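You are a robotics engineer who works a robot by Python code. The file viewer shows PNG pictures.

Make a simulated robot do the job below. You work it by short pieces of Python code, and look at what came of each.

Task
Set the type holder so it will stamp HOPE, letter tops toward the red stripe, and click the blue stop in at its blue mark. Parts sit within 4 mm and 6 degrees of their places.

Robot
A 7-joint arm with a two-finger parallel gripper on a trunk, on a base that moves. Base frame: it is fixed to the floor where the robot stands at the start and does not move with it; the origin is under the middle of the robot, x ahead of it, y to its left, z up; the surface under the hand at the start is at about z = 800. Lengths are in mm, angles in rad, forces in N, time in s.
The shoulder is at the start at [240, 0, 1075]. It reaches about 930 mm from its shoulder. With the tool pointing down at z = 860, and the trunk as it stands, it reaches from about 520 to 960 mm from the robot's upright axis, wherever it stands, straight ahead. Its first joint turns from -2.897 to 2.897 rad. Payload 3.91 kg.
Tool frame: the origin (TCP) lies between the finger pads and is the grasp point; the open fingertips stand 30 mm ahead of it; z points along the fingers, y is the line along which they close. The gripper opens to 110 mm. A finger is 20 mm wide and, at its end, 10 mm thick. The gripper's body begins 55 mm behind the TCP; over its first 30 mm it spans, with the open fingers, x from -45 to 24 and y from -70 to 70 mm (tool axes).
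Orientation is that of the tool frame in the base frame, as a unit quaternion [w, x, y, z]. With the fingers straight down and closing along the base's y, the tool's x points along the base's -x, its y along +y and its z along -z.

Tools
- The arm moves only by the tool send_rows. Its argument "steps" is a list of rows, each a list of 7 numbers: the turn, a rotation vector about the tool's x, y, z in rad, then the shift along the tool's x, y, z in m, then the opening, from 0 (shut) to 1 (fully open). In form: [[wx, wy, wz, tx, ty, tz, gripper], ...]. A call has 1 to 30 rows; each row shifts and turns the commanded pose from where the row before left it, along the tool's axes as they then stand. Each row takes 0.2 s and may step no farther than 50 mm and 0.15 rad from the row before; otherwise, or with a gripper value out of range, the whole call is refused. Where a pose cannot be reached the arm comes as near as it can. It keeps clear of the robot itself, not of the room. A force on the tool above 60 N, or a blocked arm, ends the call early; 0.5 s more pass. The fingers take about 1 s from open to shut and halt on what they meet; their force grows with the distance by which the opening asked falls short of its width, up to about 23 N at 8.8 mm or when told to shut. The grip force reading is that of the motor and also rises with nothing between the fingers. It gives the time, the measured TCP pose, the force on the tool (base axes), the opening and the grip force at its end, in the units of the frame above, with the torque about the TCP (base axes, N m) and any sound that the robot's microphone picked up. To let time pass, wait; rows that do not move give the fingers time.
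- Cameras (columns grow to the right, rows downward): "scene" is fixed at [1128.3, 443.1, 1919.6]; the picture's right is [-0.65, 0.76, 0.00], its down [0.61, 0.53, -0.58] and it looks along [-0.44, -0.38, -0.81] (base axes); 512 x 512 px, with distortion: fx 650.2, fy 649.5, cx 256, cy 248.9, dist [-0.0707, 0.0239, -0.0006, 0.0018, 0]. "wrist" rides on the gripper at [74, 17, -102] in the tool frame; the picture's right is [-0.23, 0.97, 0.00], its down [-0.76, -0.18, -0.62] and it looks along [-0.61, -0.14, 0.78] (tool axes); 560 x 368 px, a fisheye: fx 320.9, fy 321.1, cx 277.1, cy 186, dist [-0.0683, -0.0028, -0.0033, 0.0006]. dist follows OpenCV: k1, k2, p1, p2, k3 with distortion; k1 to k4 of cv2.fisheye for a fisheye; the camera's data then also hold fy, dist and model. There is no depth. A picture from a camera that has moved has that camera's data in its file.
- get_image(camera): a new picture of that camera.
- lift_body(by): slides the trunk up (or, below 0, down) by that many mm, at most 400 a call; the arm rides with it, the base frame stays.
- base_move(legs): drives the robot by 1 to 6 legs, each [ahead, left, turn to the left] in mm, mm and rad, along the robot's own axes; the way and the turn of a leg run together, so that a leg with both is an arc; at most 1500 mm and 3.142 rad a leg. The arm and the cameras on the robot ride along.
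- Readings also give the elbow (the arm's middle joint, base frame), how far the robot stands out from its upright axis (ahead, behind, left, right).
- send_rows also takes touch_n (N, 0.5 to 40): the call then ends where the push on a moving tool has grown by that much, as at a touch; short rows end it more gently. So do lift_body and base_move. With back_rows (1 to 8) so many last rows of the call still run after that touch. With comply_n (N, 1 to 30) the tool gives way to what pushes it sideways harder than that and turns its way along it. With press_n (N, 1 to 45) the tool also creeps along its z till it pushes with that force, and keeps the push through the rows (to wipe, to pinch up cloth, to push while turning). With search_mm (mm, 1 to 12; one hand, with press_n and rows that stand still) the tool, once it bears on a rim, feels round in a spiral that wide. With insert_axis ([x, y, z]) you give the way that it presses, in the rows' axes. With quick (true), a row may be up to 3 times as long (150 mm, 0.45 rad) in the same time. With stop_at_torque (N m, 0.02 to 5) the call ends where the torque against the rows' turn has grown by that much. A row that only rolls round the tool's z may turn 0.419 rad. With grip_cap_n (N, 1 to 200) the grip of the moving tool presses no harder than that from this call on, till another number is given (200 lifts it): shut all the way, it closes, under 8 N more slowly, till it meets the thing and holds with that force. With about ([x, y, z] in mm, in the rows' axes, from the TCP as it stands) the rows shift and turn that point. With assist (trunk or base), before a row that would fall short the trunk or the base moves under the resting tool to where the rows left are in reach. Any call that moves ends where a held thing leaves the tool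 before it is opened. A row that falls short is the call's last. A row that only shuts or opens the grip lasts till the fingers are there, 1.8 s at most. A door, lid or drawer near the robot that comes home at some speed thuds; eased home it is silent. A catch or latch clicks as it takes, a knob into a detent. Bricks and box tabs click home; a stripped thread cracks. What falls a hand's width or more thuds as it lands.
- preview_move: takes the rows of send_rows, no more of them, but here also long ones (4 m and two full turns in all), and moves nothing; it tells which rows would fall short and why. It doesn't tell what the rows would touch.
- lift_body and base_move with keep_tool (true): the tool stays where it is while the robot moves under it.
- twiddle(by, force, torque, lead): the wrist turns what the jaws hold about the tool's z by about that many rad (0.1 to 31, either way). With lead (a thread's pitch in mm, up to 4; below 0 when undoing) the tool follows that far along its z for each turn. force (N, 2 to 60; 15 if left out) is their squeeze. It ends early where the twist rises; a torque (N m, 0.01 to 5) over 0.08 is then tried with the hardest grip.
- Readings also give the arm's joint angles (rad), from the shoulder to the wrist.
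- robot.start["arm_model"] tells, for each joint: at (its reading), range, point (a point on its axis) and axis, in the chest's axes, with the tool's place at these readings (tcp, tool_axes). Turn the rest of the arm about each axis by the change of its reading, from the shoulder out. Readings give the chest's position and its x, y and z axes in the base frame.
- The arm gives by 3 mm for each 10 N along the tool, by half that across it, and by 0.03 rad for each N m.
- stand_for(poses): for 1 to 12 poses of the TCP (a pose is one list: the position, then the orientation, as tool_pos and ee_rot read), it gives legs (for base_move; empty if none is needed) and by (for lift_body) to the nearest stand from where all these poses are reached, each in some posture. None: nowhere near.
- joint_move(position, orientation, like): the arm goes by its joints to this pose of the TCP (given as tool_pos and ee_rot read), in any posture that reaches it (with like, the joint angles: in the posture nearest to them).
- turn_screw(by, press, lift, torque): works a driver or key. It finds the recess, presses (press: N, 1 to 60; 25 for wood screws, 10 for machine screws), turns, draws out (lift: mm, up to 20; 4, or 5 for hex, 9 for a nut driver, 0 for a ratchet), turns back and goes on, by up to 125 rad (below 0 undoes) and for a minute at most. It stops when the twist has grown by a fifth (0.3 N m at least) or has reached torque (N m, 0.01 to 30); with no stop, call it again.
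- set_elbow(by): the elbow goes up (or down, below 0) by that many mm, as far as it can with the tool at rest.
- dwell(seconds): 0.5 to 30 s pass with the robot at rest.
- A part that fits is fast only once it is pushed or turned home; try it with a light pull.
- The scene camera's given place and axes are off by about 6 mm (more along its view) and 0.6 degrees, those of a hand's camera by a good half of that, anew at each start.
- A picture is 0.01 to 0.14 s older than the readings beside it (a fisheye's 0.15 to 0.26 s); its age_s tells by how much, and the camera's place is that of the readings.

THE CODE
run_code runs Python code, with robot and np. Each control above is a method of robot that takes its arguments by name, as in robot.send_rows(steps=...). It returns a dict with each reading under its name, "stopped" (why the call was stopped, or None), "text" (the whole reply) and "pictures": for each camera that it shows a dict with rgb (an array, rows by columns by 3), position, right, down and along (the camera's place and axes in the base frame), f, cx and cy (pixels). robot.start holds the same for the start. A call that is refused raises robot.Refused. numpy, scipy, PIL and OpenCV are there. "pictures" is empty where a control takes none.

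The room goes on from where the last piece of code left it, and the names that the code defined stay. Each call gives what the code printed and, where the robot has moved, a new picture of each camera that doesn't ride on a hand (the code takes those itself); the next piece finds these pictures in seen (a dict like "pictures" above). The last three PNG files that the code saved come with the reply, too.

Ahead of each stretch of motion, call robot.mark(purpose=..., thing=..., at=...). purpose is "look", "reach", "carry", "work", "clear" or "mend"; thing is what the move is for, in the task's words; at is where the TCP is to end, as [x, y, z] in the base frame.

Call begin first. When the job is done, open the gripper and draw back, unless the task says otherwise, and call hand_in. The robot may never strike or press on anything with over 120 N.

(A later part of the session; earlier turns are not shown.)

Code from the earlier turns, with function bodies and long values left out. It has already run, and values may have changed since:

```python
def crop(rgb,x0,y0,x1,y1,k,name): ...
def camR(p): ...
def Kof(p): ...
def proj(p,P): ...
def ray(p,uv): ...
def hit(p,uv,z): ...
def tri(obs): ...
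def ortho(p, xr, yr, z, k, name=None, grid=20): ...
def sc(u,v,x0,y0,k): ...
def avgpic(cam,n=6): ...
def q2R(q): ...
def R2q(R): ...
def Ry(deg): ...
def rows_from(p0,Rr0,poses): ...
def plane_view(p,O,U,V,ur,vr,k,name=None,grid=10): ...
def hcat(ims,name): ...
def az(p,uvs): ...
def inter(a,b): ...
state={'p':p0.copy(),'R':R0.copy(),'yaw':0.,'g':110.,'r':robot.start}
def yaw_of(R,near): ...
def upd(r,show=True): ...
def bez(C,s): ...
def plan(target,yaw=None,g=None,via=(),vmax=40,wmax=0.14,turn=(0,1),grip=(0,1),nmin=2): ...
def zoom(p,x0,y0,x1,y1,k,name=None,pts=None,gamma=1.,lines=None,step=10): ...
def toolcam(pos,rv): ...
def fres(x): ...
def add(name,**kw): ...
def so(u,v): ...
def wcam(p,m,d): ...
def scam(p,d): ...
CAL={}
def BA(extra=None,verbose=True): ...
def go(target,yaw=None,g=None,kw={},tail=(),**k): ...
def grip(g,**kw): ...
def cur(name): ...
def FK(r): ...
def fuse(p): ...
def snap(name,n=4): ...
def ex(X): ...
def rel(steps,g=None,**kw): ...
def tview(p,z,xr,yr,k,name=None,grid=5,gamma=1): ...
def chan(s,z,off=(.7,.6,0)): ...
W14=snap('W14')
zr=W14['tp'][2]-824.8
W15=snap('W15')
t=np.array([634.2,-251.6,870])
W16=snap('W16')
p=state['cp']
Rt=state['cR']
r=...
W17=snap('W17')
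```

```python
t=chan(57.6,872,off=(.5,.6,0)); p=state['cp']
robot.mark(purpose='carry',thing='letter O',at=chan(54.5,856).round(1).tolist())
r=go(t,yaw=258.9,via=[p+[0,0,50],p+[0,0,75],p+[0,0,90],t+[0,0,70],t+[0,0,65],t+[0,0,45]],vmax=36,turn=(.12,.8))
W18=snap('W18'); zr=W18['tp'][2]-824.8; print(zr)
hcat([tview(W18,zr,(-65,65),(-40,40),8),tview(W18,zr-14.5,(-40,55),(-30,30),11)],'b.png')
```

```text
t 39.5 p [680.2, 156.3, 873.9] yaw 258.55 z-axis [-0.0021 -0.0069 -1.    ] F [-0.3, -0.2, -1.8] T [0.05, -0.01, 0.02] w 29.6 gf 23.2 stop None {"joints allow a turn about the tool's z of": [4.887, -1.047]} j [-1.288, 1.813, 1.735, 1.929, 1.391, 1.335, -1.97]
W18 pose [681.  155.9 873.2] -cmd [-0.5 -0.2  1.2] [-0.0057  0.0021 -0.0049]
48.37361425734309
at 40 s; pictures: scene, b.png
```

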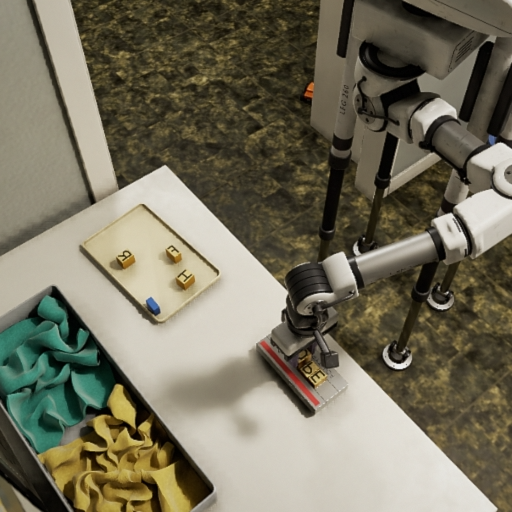

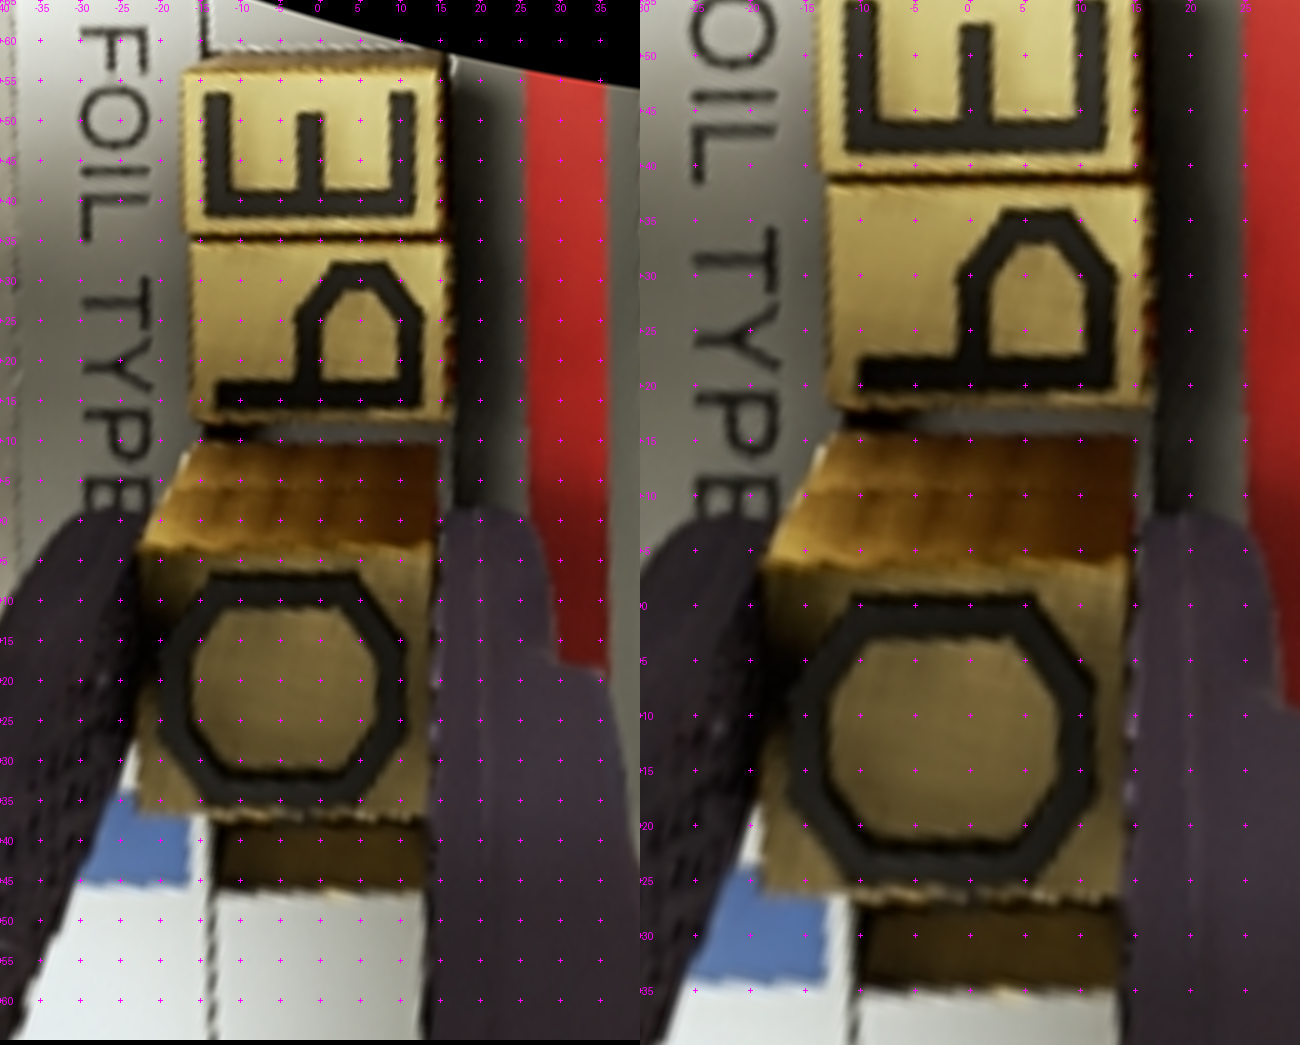

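```python
r=rel([(1.5,.8,1.5),(1,.4,1.5)],touch_n=4)
W19=snap('W19'); zr=W19['tp'][2]-824.5; print(zr)
hcat([tview(W19,zr,(-65,65),(-40,40),8),tview(W19,zr-14.5,(-40,55),(-30,30),11)],'b.png')
```

```text
t 40.3 p [683.1, 156.6, 869.8] yaw 258.72 z-axis [-0.0003 -0.0028 -1.    ] F [0.9, 0.7, -1.6] T [0.0, -0.04, -0.01] w 29.6 gf 23.5 stop None {"joints allow a turn about the tool's z of": [4.887, -1.047]} j [-1.285, 1.808, 1.742, 1.92, 1.396, 1.332, -1.967]
W19 pose [683.4 157.4 869.4] -cmd [ 0.1 -1.   0.4] [-0.0047  0.0012 -0.0033]
44.90121882614312
at 40 s; pictures: scene, b.png
```

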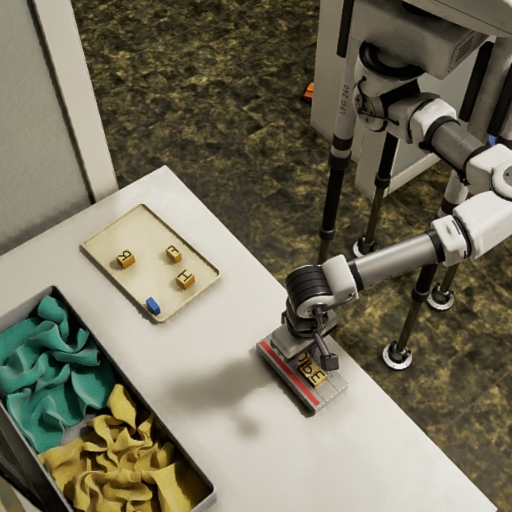

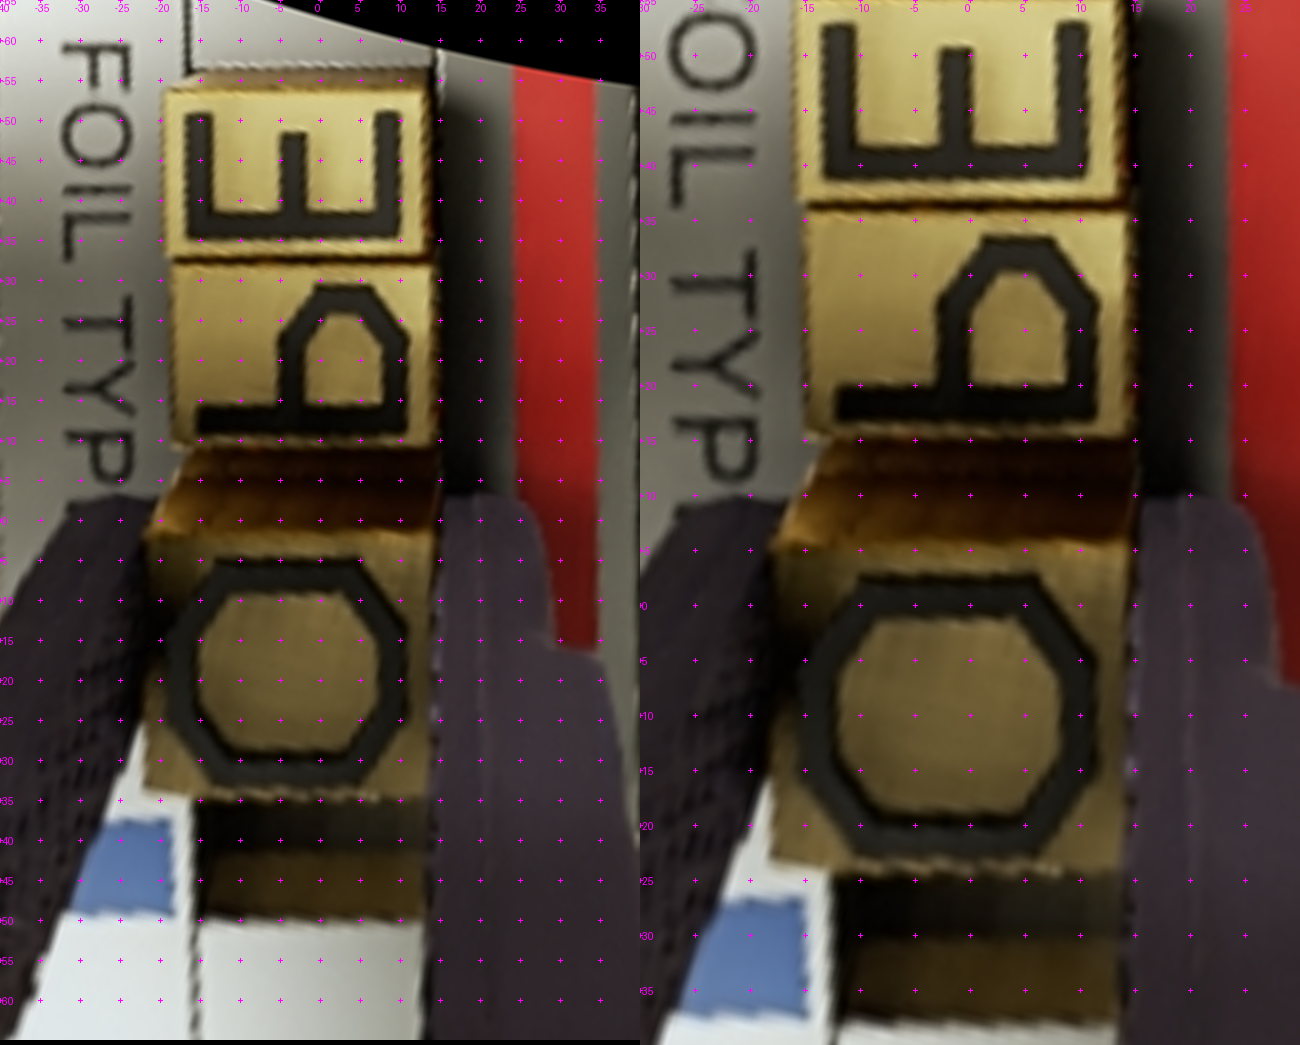

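```python
r=rel([(0,-.6,.3),(0,0,1.2),(0,0,2),(1,0,2),(1.1,0,2),(1.1,0,1.5)]+[(0,0,.8)]*5,touch_n=4)
W20=snap('W20'); zr=W20['tp'][2]-824.5; print(zr)
hcat([tview(W20,zr,(-65,65),(-40,40),8),tview(W20,zr-14.5,(-40,55),(-30,30),11)],'b.png')
```

```text
t 42.7 p [684.1, 160.9, 858.9] yaw 258.72 z-axis [ 0.0015  0.0013 -1.    ] F [-0.3, 0.2, 2.1] T [0.05, 0.08, 0.01] w 29.6 gf 23.0 stop None {"joints allow a turn about the tool's z of": [4.887, -1.047]} j [-1.283, 1.794, 1.765, 1.916, 1.422, 1.314, -1.967]
W20 pose [683.9 161.2 858.4] -cmd [ 0.6 -0.4  2.4] [ 0.0009 -0.0023 -0.0028]
33.87668982134949
at 43 s; pictures: scene, b.png
```

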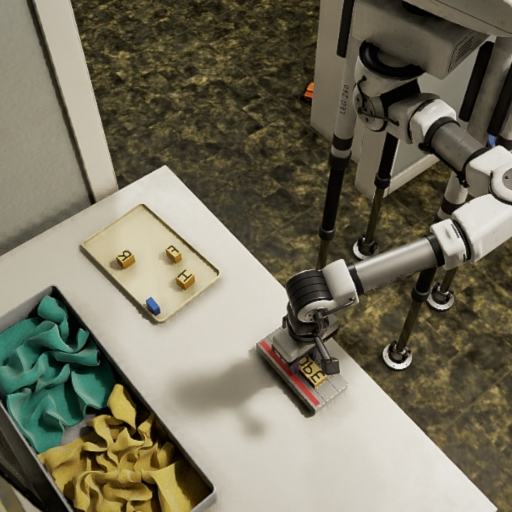

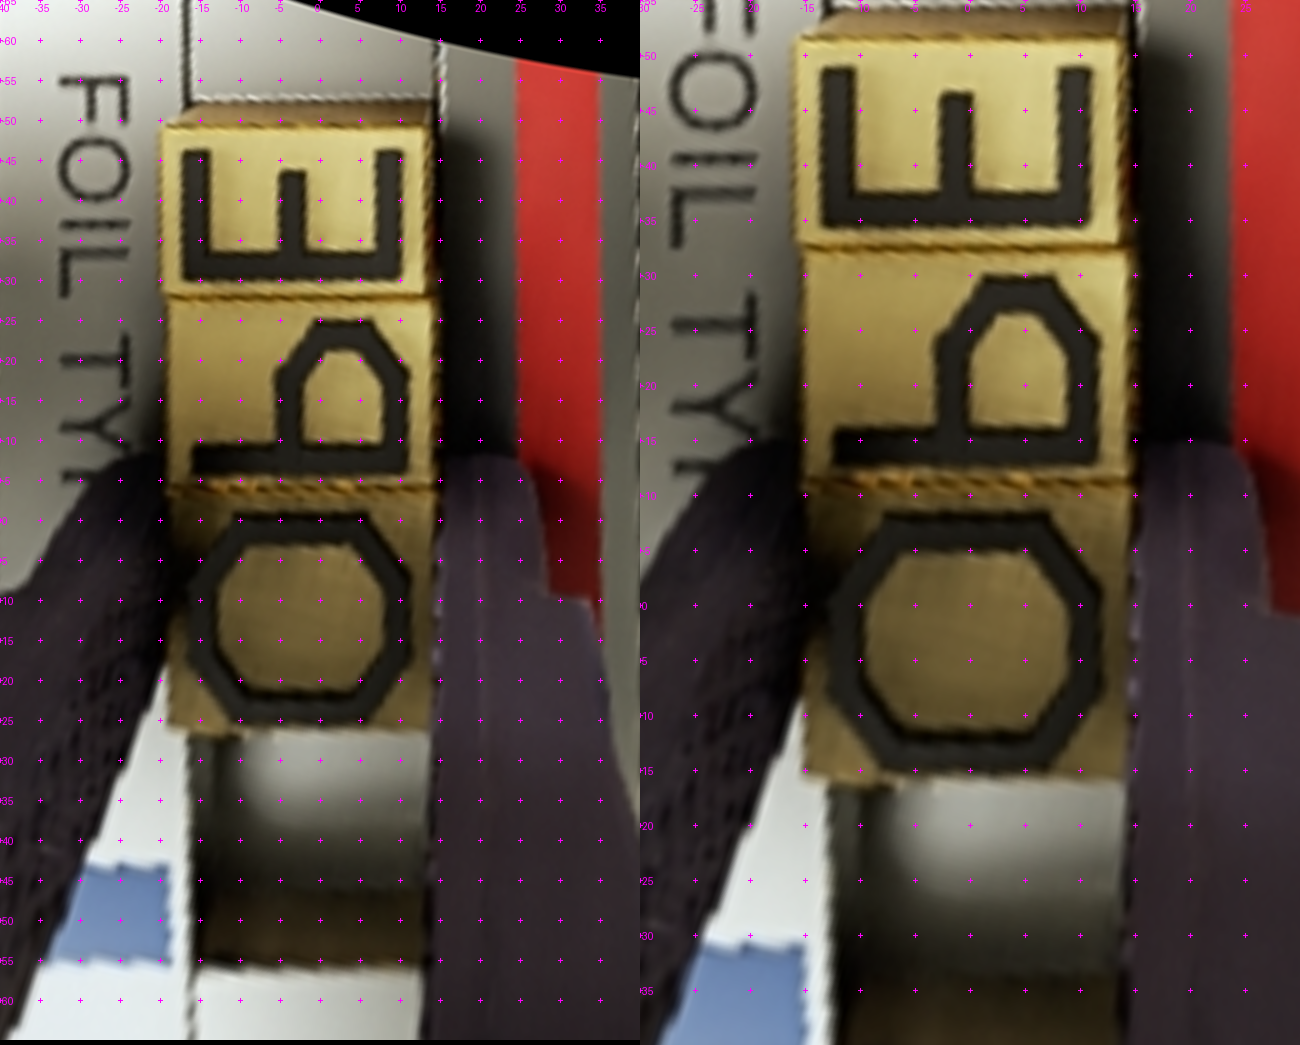

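```python
p=state['cp']
robot.mark(purpose='clear',thing='letter O',at=(p+[0,0,35]).round(1).tolist())
r=grip(44); W21=snap('W21')
robot.mark(purpose='reach',thing='letter H',at=[690,-134,848.5])
t=np.array([689.7,-134.3,870])
r=go(t,yaw=270.5,via=[p+[0,0,50],p+[0,0,75],t+[0,0,60],t+[0,0,40]],turn=(.15,.85),vmax=36)
W22=snap('W22'); crop(W22['rgb'],0,0,560,368,2,'a.png'); tview(W22,W22['tp'][2]-829.5,(-25,30),(-45,45),14,'b.png'); tview(W21,18,(-40,55),(-30,30),10,'c.png')
```

```text
t 43.5 p [684.0, 162.3, 855.4] yaw 258.72 z-axis [ 0.0015  0.0013 -1.    ] F [-0.6, 0.5, 0.6] T [0.05, -0.01, 0.01] w 43.5 gf 0.1 stop None {'mean force': [-1.05, -0.46, 1.99], "joints allow a turn about the tool's z of": [4.887, -1.047]} j [-1.279, 1.792, 1.768, 1.913, 1.424, 1.314, -1.965]
W21 pose [684.5 161.7 855.7] -cmd [ 1.2  0.  -0.3] [ 0.001  -0.0013 -0.0034]
t 46.3 p [690.0, -133.9, 872.0] yaw 270.32 z-axis [-0.      0.0028 -1.    ] F [-0.8, 0.0, -1.0] T [0.0, -0.01, -0.01] w 43.5 gf 0.0 stop None {"joints allow a turn about the tool's z of": [5.76, -0.175]} j [-0.642, 1.857, 1.777, 1.927, 1.368, 1.288, -2.803]
W22 pose [ 690.2 -133.8  871.6] -cmd [0.5 0.5 1.6] [ 0.004  -0.0012 -0.0022]
at 46 s; pictures: scene, a.png, b.png, c.png
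```

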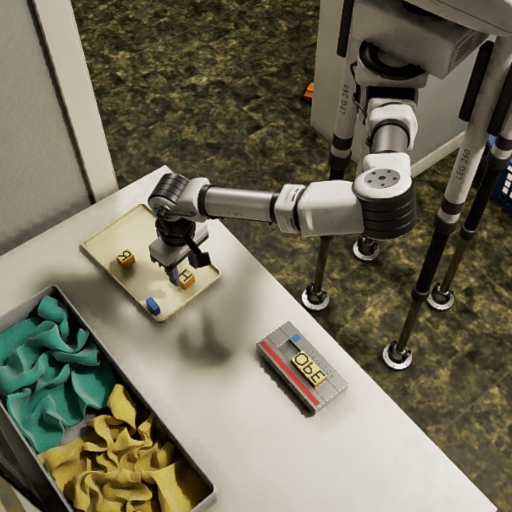

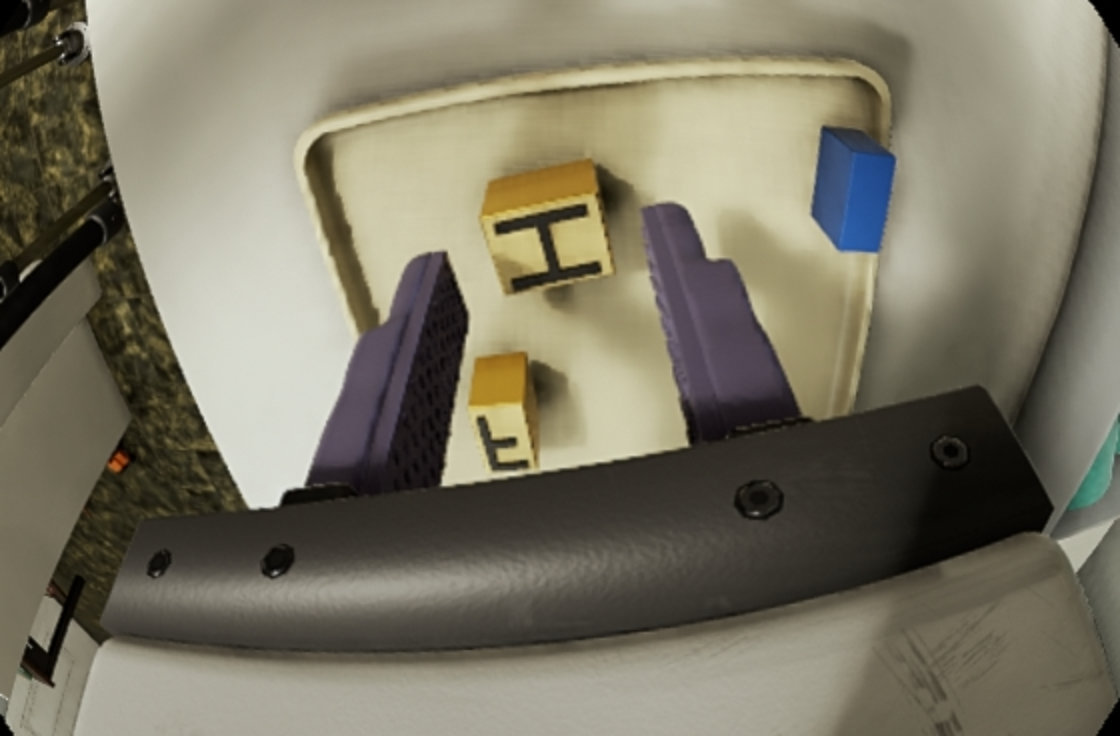

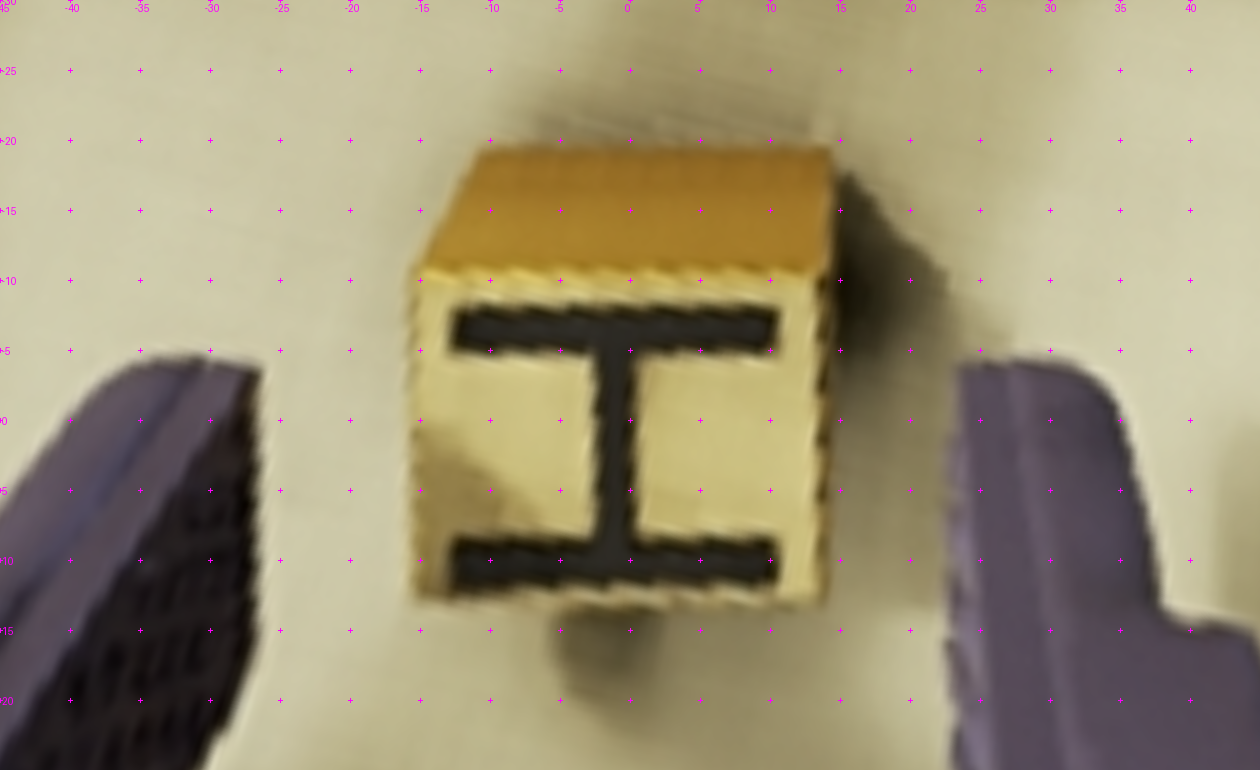

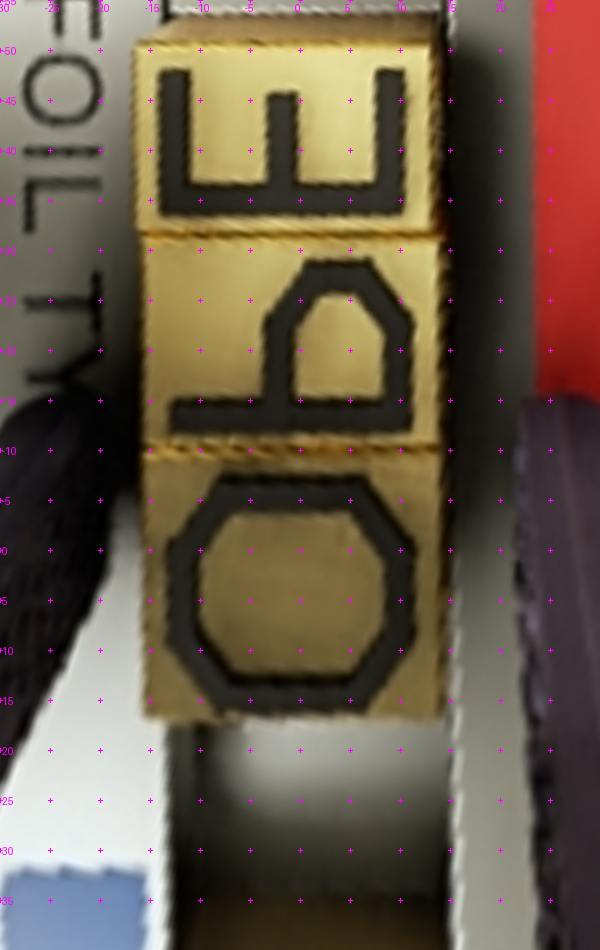

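```python
p=state['cp']; Rt=state['cR']
r=go(p+Rt@[-1.8,-.9,22],vmax=14,tail=[0])
W23=snap('W23'); assert 26<r['grip_width']<33 and r['grasp_force']>15
tview(W23,19,(-25,30),(-45,45),14,'a.png')
hcat([ortho(cur(n),(750,800),(-165,-105),829,10,None,5) for n in('W22','W23')],'b.png')
```

```text
t 48.3 p [688.9, -134.9, 849.0] yaw 270.32 z-axis [ 0.0028  0.0028 -1.    ] F [0.2, 0.5, 0.3] T [-0.01, -0.01, 0.02] w 29.7 gf 22.9 stop None {"joints allow a turn about the tool's z of": [5.76, -0.175]} j [-0.627, 1.829, 1.817, 1.923, 1.407, 1.26, -2.815]
W23 pose [ 689.8 -134.9  849. ] -cmd [1.  1.2 1. ] [ 0.0038 -0.003  -0.0029]
at 48 s; pictures: scene, a.png, b.png
```

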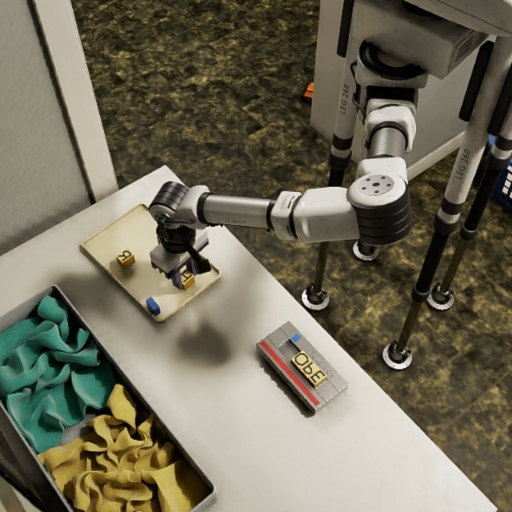

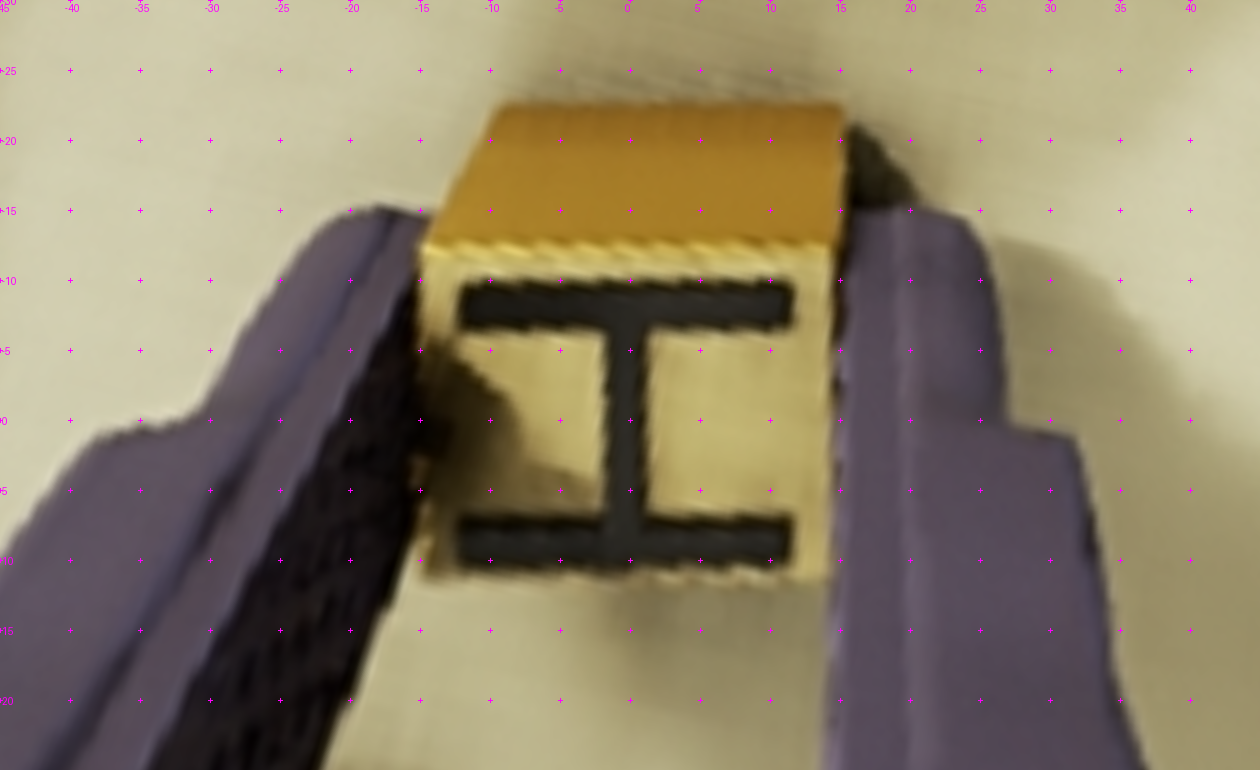

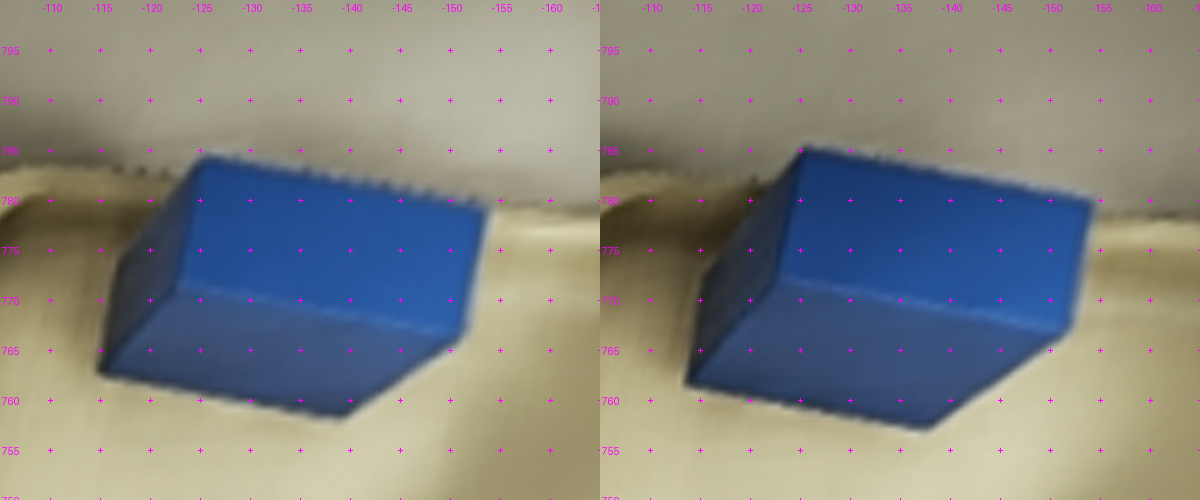

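```python
t=chan(83,871,off=(.2,.6,0)); p=state['cp']
robot.mark(purpose='carry',thing='letter H',at=chan(80,856).round(1).tolist())
r=go(t,yaw=258.9,via=[p+[0,0,50],p+[0,0,70],p+[0,0,80],t+[0,0,60],t+[0,0,60],t+[0,0,45]],vmax=32,turn=(.12,.8))
W24=snap('W24'); zr=W24['tp'][2]-824.5; print(zr)
hcat([tview(W24,zr,(-65,65),(-40,40),8),tview(W24,zr-14.5,(-40,55),(-30,30),11)],'b.png')
```

```text
t 51.5 p [678.3, 131.4, 869.9] yaw 258.88 z-axis [-0.0015 -0.0013 -1.    ] F [0.4, -0.1, -2.4] T [0.02, 0.0, 0.0] w 29.7 gf 23.6 stop None {"joints allow a turn about the tool's z of": [5.061, -1.047]} j [-1.257, 1.806, 1.73, 1.967, 1.407, 1.337, -2.047]
W24 pose [678.8 131.4 869.6] -cmd [ 1.7  0.2 -1.4] [-0.002   0.0019 -0.0006]
45.104849072194156
at 52 s; pictures: scene, b.png
```

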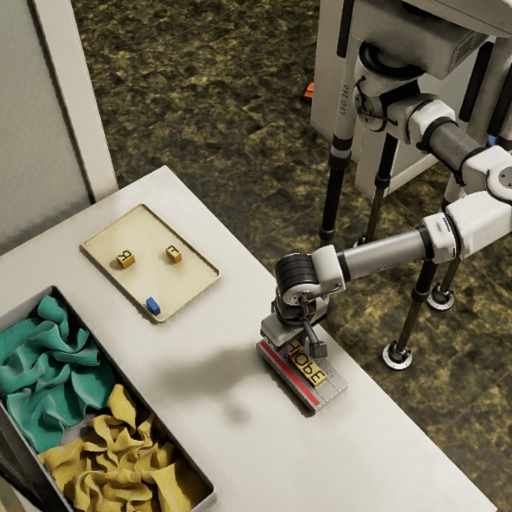

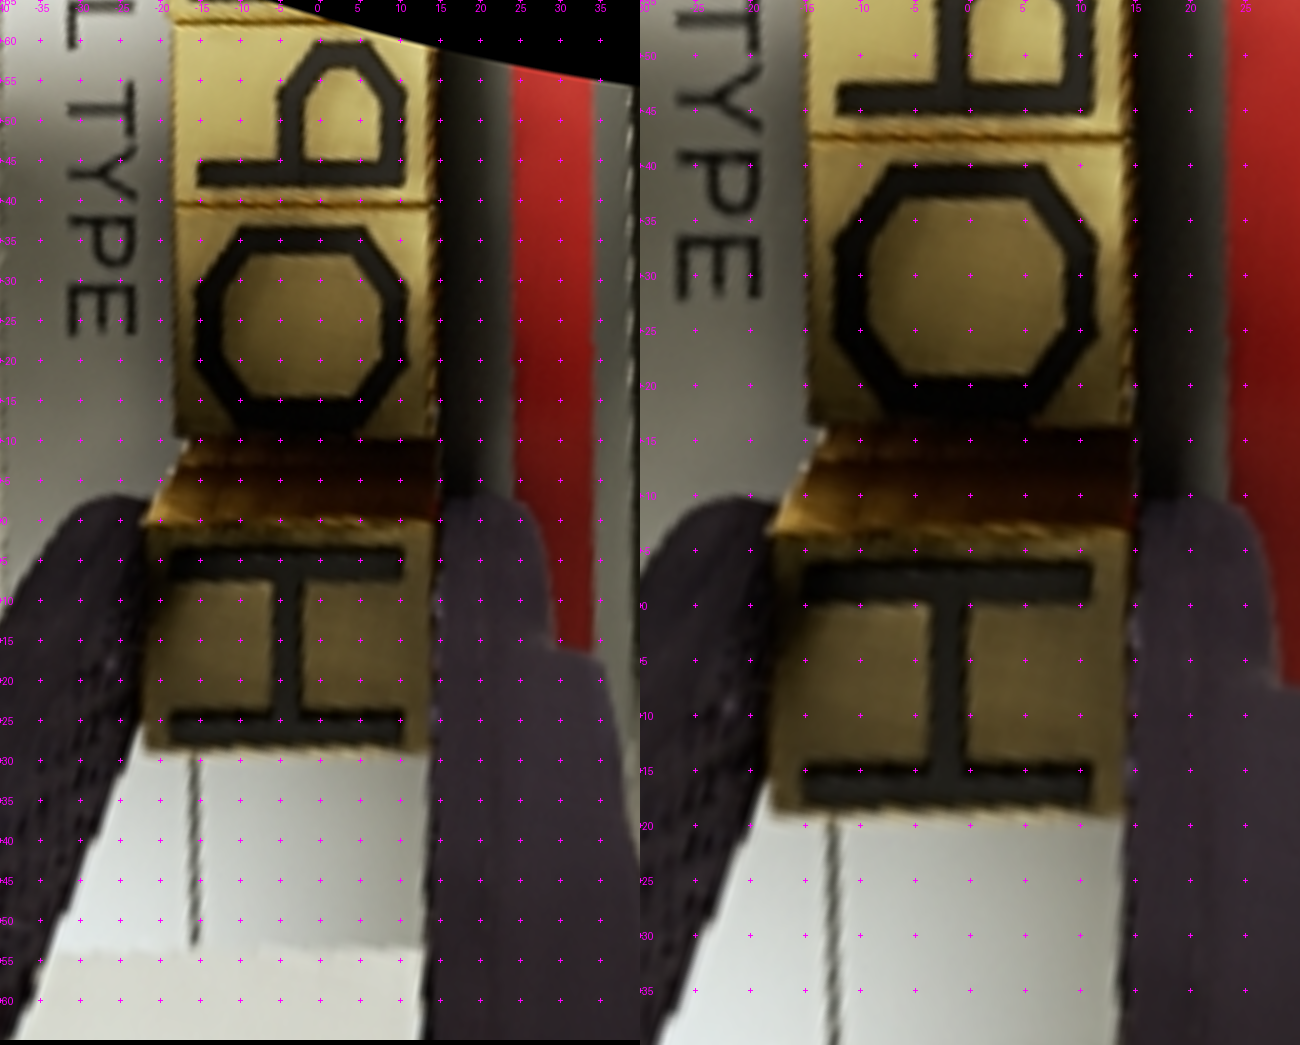

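```python
r=rel([(0,-.6,.3),(0,0,1.2),(0,0,2),(.6,0,2),(1,0,2),(1,0,1.5),(.7,0,1),(.6,0,1)]+[(0,0,.8)]*3,touch_n=4)
W25=snap('W25'); zr=W25['tp'][2]-824.5; print(zr)
hcat([tview(W25,zr,(-65,65),(-40,40),8),tview(W25,zr-14.5,(-40,55),(-30,30),11)],'b.png')
```

```text
t 54.0 p [677.9, 135.4, 858.4] yaw 258.88 z-axis [-0.0031 -0.0025 -1.    ] F [-2.8, -2.5, 0.7] T [-0.02, 0.07, 0.02] w 29.7 gf 23.1 stop None {"joints allow a turn about the tool's z of": [5.061, -1.047]} j [-1.255, 1.792, 1.754, 1.958, 1.426, 1.323, -2.042]
W25 pose [678.9 135.2 858. ] -cmd [1.7 0.  0.4] [-0.002   0.0043  0.0003]
33.52517563383992
at 54 s; pictures: scene, b.png
```

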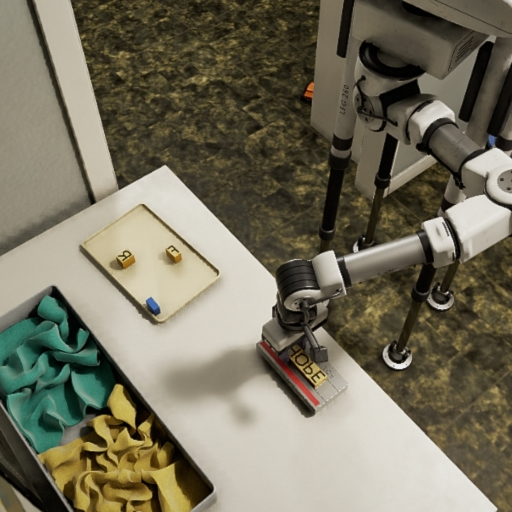

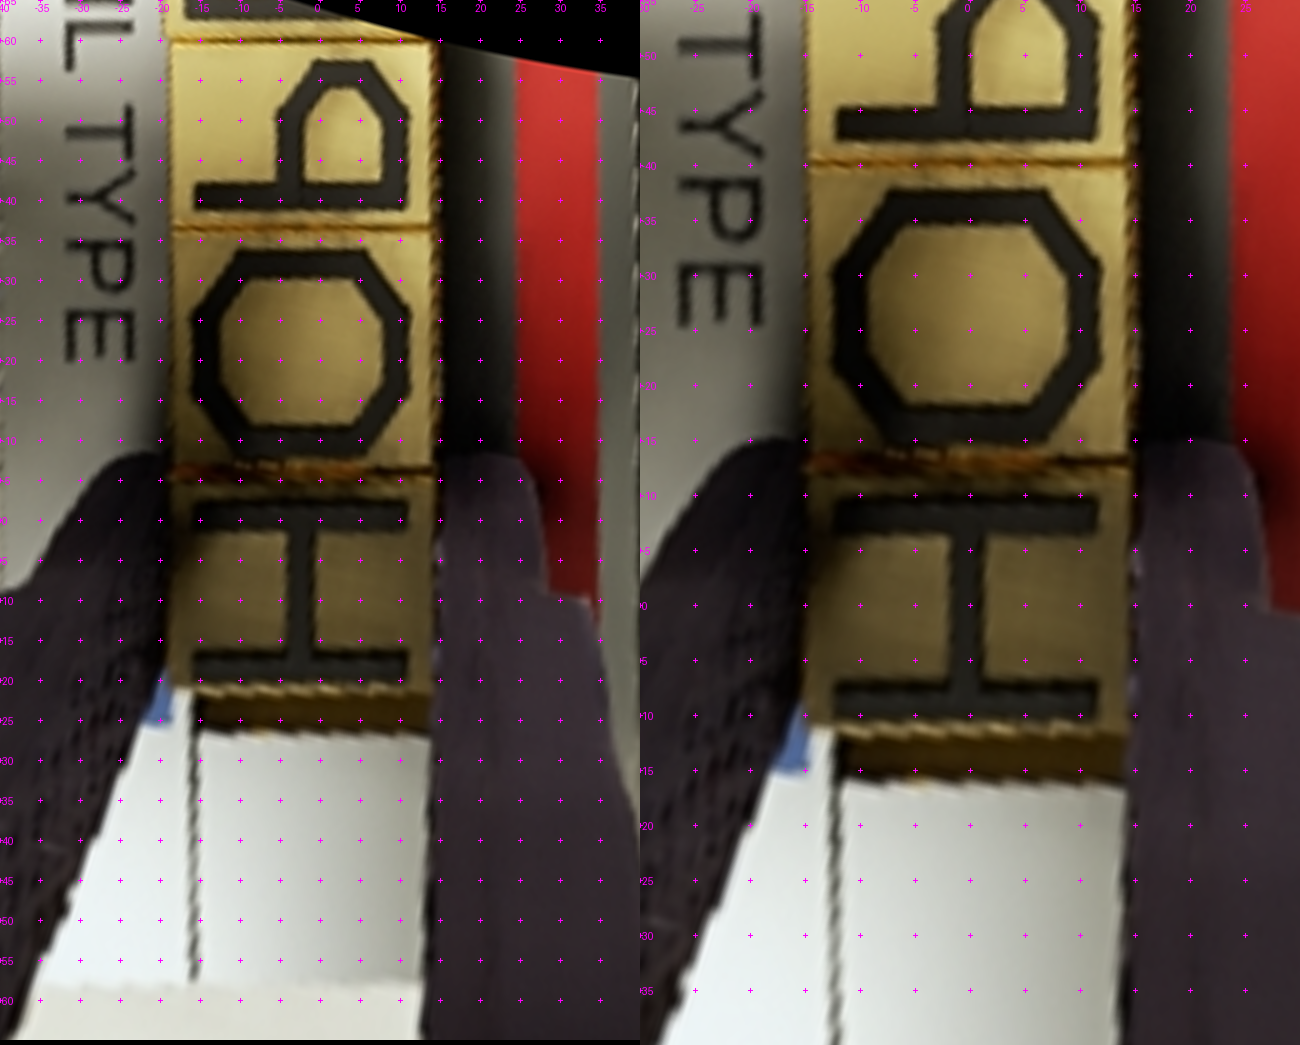

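```python
print('bin corner',tri([(CAL['cams']['S0'],(53,285.5)),(CAL['cams']['W1'],(69,220))]))
for z in(900,920,940): print(z,hit(CAL['cams']['S0'],[(56,285),(110,354),(215,488)],z).round(0), hit(cur('W9'),[(528,235),(545,100)],z).round(0))
t=np.array([775.7,-138,870])-Ry(169.9)@[5.5,0,0]-[.7,.5,0]; print(t)
print(robot.preview_move(steps=rows_from(state['cp'],state['cR'],[(state['cp']+[0,0,60],state['cR'],.4),(t,Ry(169.9),.4),(t-[0,0,21],Ry(169.9),.4)]))['text'])
```

```text
bin corner (array([ 886.86952946, -301.38978259,  857.60855763]), [array([-1. , -0.2]), array([2.1, 0.4])])
900 [[ 891. -266.  900.]
 [ 920.  -82.  900.]
 [ 967.  214.  900.]] [[ 846. -211.  900.]
 [ 851. -132.  900.]]
920 [[ 896. -252.  920.]
 [ 924.  -71.  920.]
 [ 971.  218.  920.]] [[ 828. -173.  920.]
 [ 832. -114.  920.]]
940 [[ 901. -239.  940.]
 [ 928.  -61.  940.]
 [ 974.  223.  940.]] [[ 810. -135.  940.]
 [ 812.  -97.  940.]]
[ 769.58523251 -137.53548301  870.        ]
every row is in reach
at 54 s; pictures: scene
```

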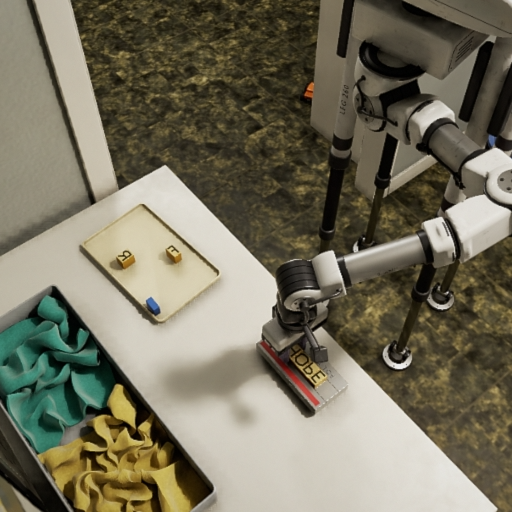

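```python
r=rel([(0,-.4,1.0)])
p=state['cp']
robot.mark(purpose='clear',thing='letter H',at=(p+[0,0,35]).round(1).tolist())
r=grip(44); W26=snap('W26')
robot.mark(purpose='reach',thing='blue stop',at=[769.6,-137.5,848.5])
r=go(t,yaw=169.9,via=[p+[0,0,50],p+[0,0,75],t+[0,0,60],t+[0,0,40]],turn=(.1,.92),vmax=36)
W27=snap('W27'); crop(W27['rgb'],0,0,560,368,2,'a.png'); tview(W27,W27['tp'][2]-829.5,(-20,30),(-40,40),14,'b.png')
hcat([tview(W26,32.5,(-65,65),(-40,40),8),tview(W26,18,(-40,55),(-30,30),11)],'c.png')
```

```text
t 54.4 p [677.4, 135.5, 858.0] yaw 258.88 z-axis [-0.0015 -0.0013 -1.    ] F [-1.1, -1.2, 1.0] T [-0.05, 0.0, 0.04] w 29.7 gf 23.2 stop None {"joints allow a turn about the tool's z of": [5.061, -1.047]} j [-1.258, 1.792, 1.754, 1.963, 1.429, 1.319, -2.044]
t 55.3 p [678.1, 135.5, 858.1] yaw 258.88 z-axis [ 0.0013 -0.0015 -1.    ] F [-1.1, -1.6, -0.7] T [0.04, 0.0, 0.01] w 43.9 gf 0.0 stop None {'mean force': [-0.12, -1.14, 1.08], "joints allow a turn about the tool's z of": [5.061, -1.047]} j [-1.258, 1.791, 1.756, 1.963, 1.433, 1.318, -2.044]
W26 pose [678.8 135.5 857. ] -cmd [2.  0.2 0.4] [-0.0017 -0.0011  0.0001]
t 58.7 p [771.1, -137.9, 872.3] yaw 169.79 z-axis [ 0.0023  0.0038 -1.    ] F [-0.3, 0.5, 0.2] T [0.03, 0.01, 0.0] w 43.9 gf 0.1 stop None {"joints allow a turn about the tool's z of": [3.84, -2.094]} j [-0.545, 1.707, 1.7, 1.618, 1.443, 1.44, -0.878]
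W27 pose [ 771.  -137.6  870.8] -cmd [ 1.4 -0.1  0.8] [ 0.0036 -0.0017 -0.0015]
at 59 s; pictures: scene, a.png, b.png, c.png
```

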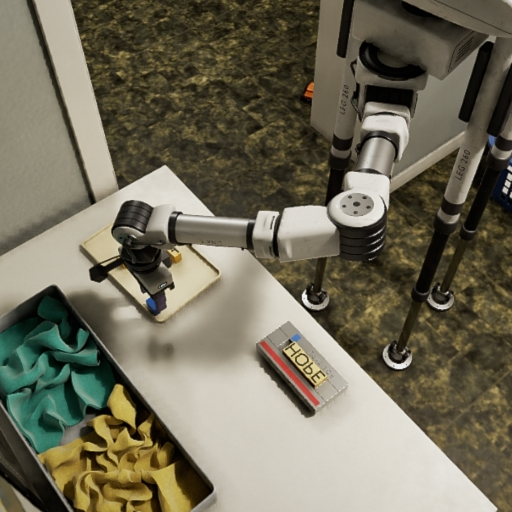

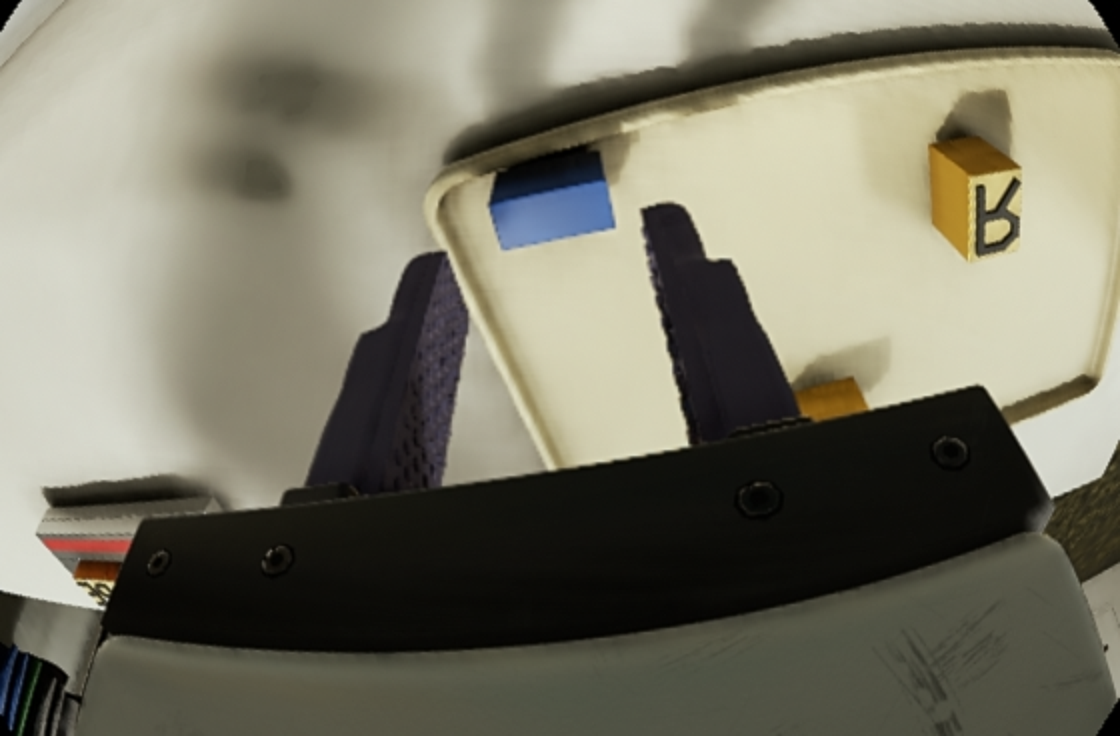

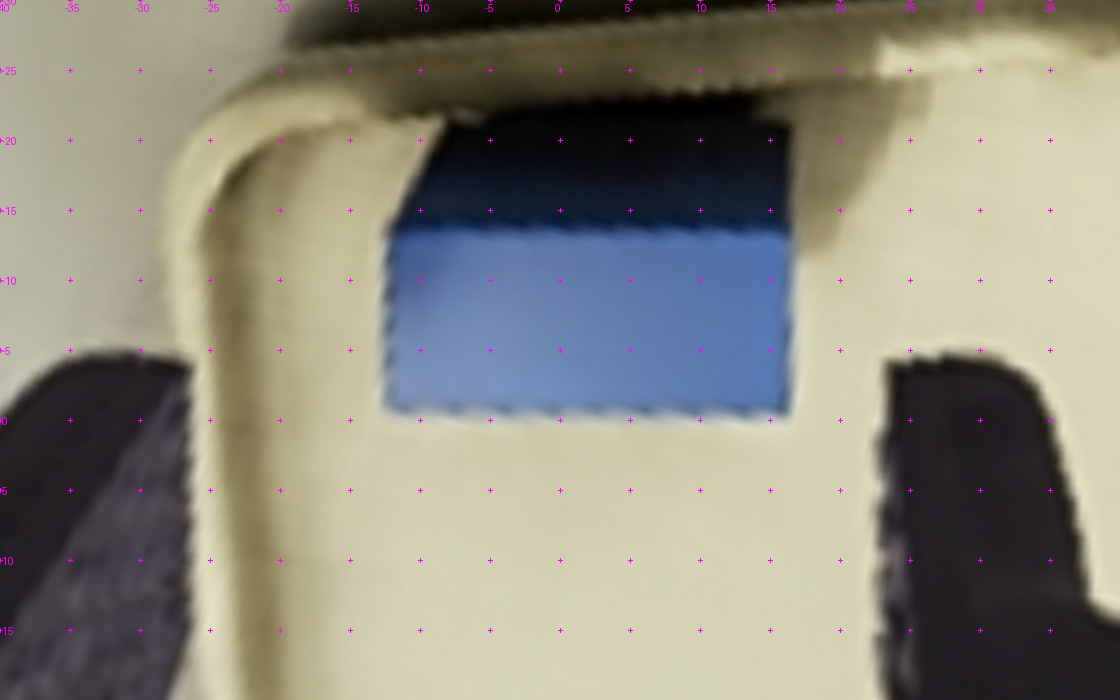

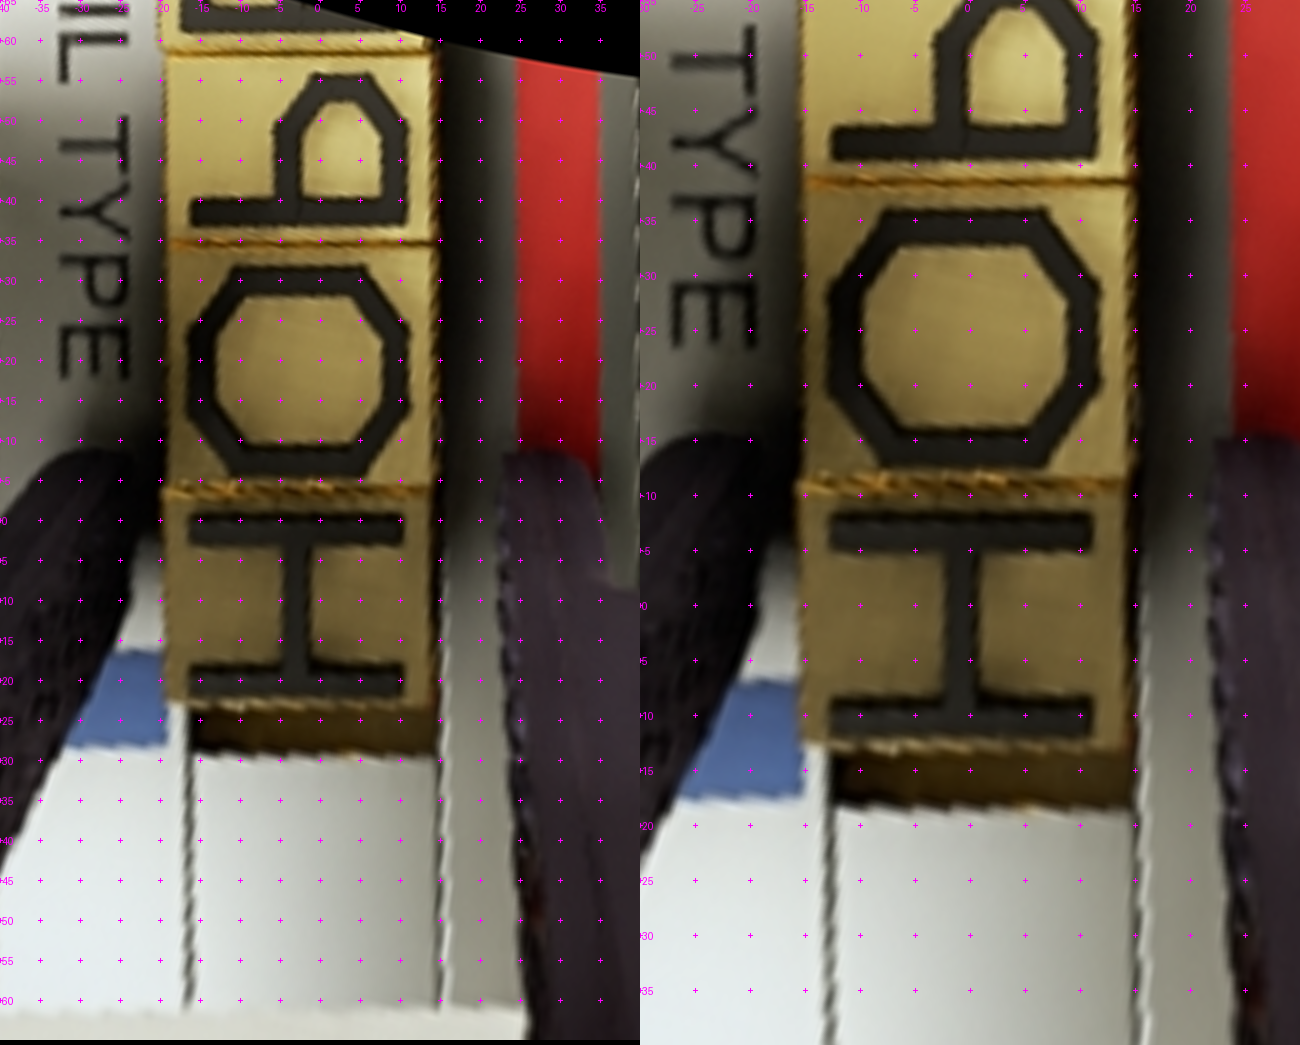

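```python
p=state['cp']; Rt=state['cR']
r=go(p+Rt@[1.5,2.0,21.5],yaw=169.4,vmax=14,tail=[0])
W28=snap('W28'); assert 26<r['grip_width']<33 and r['grasp_force']>15
tview(W28,19.5,(-20,30),(-40,40),14,'a.png',gamma=.6); zoom(W28,220,75,335,165,9,'b.png',gamma=.6)
```

```text
t 60.8 p [773.1, -139.1, 848.1] yaw 169.44 z-axis [-0.0042 -0.0016 -1.    ] F [0.6, 0.2, 0.3] T [0.0, 0.03, -0.02] w 29.1 gf 23.0 stop None {"joints allow a turn about the tool's z of": [3.84, -2.094]} j [-0.538, 1.658, 1.714, 1.602, 1.482, 1.428, -0.866]
W28 pose [ 773.  -139.1  847.8] -cmd [ 2.3  0.7 -0.7] [-0.0009  0.0048  0.0005]
at 61 s; pictures: scene, a.png, b.png
```

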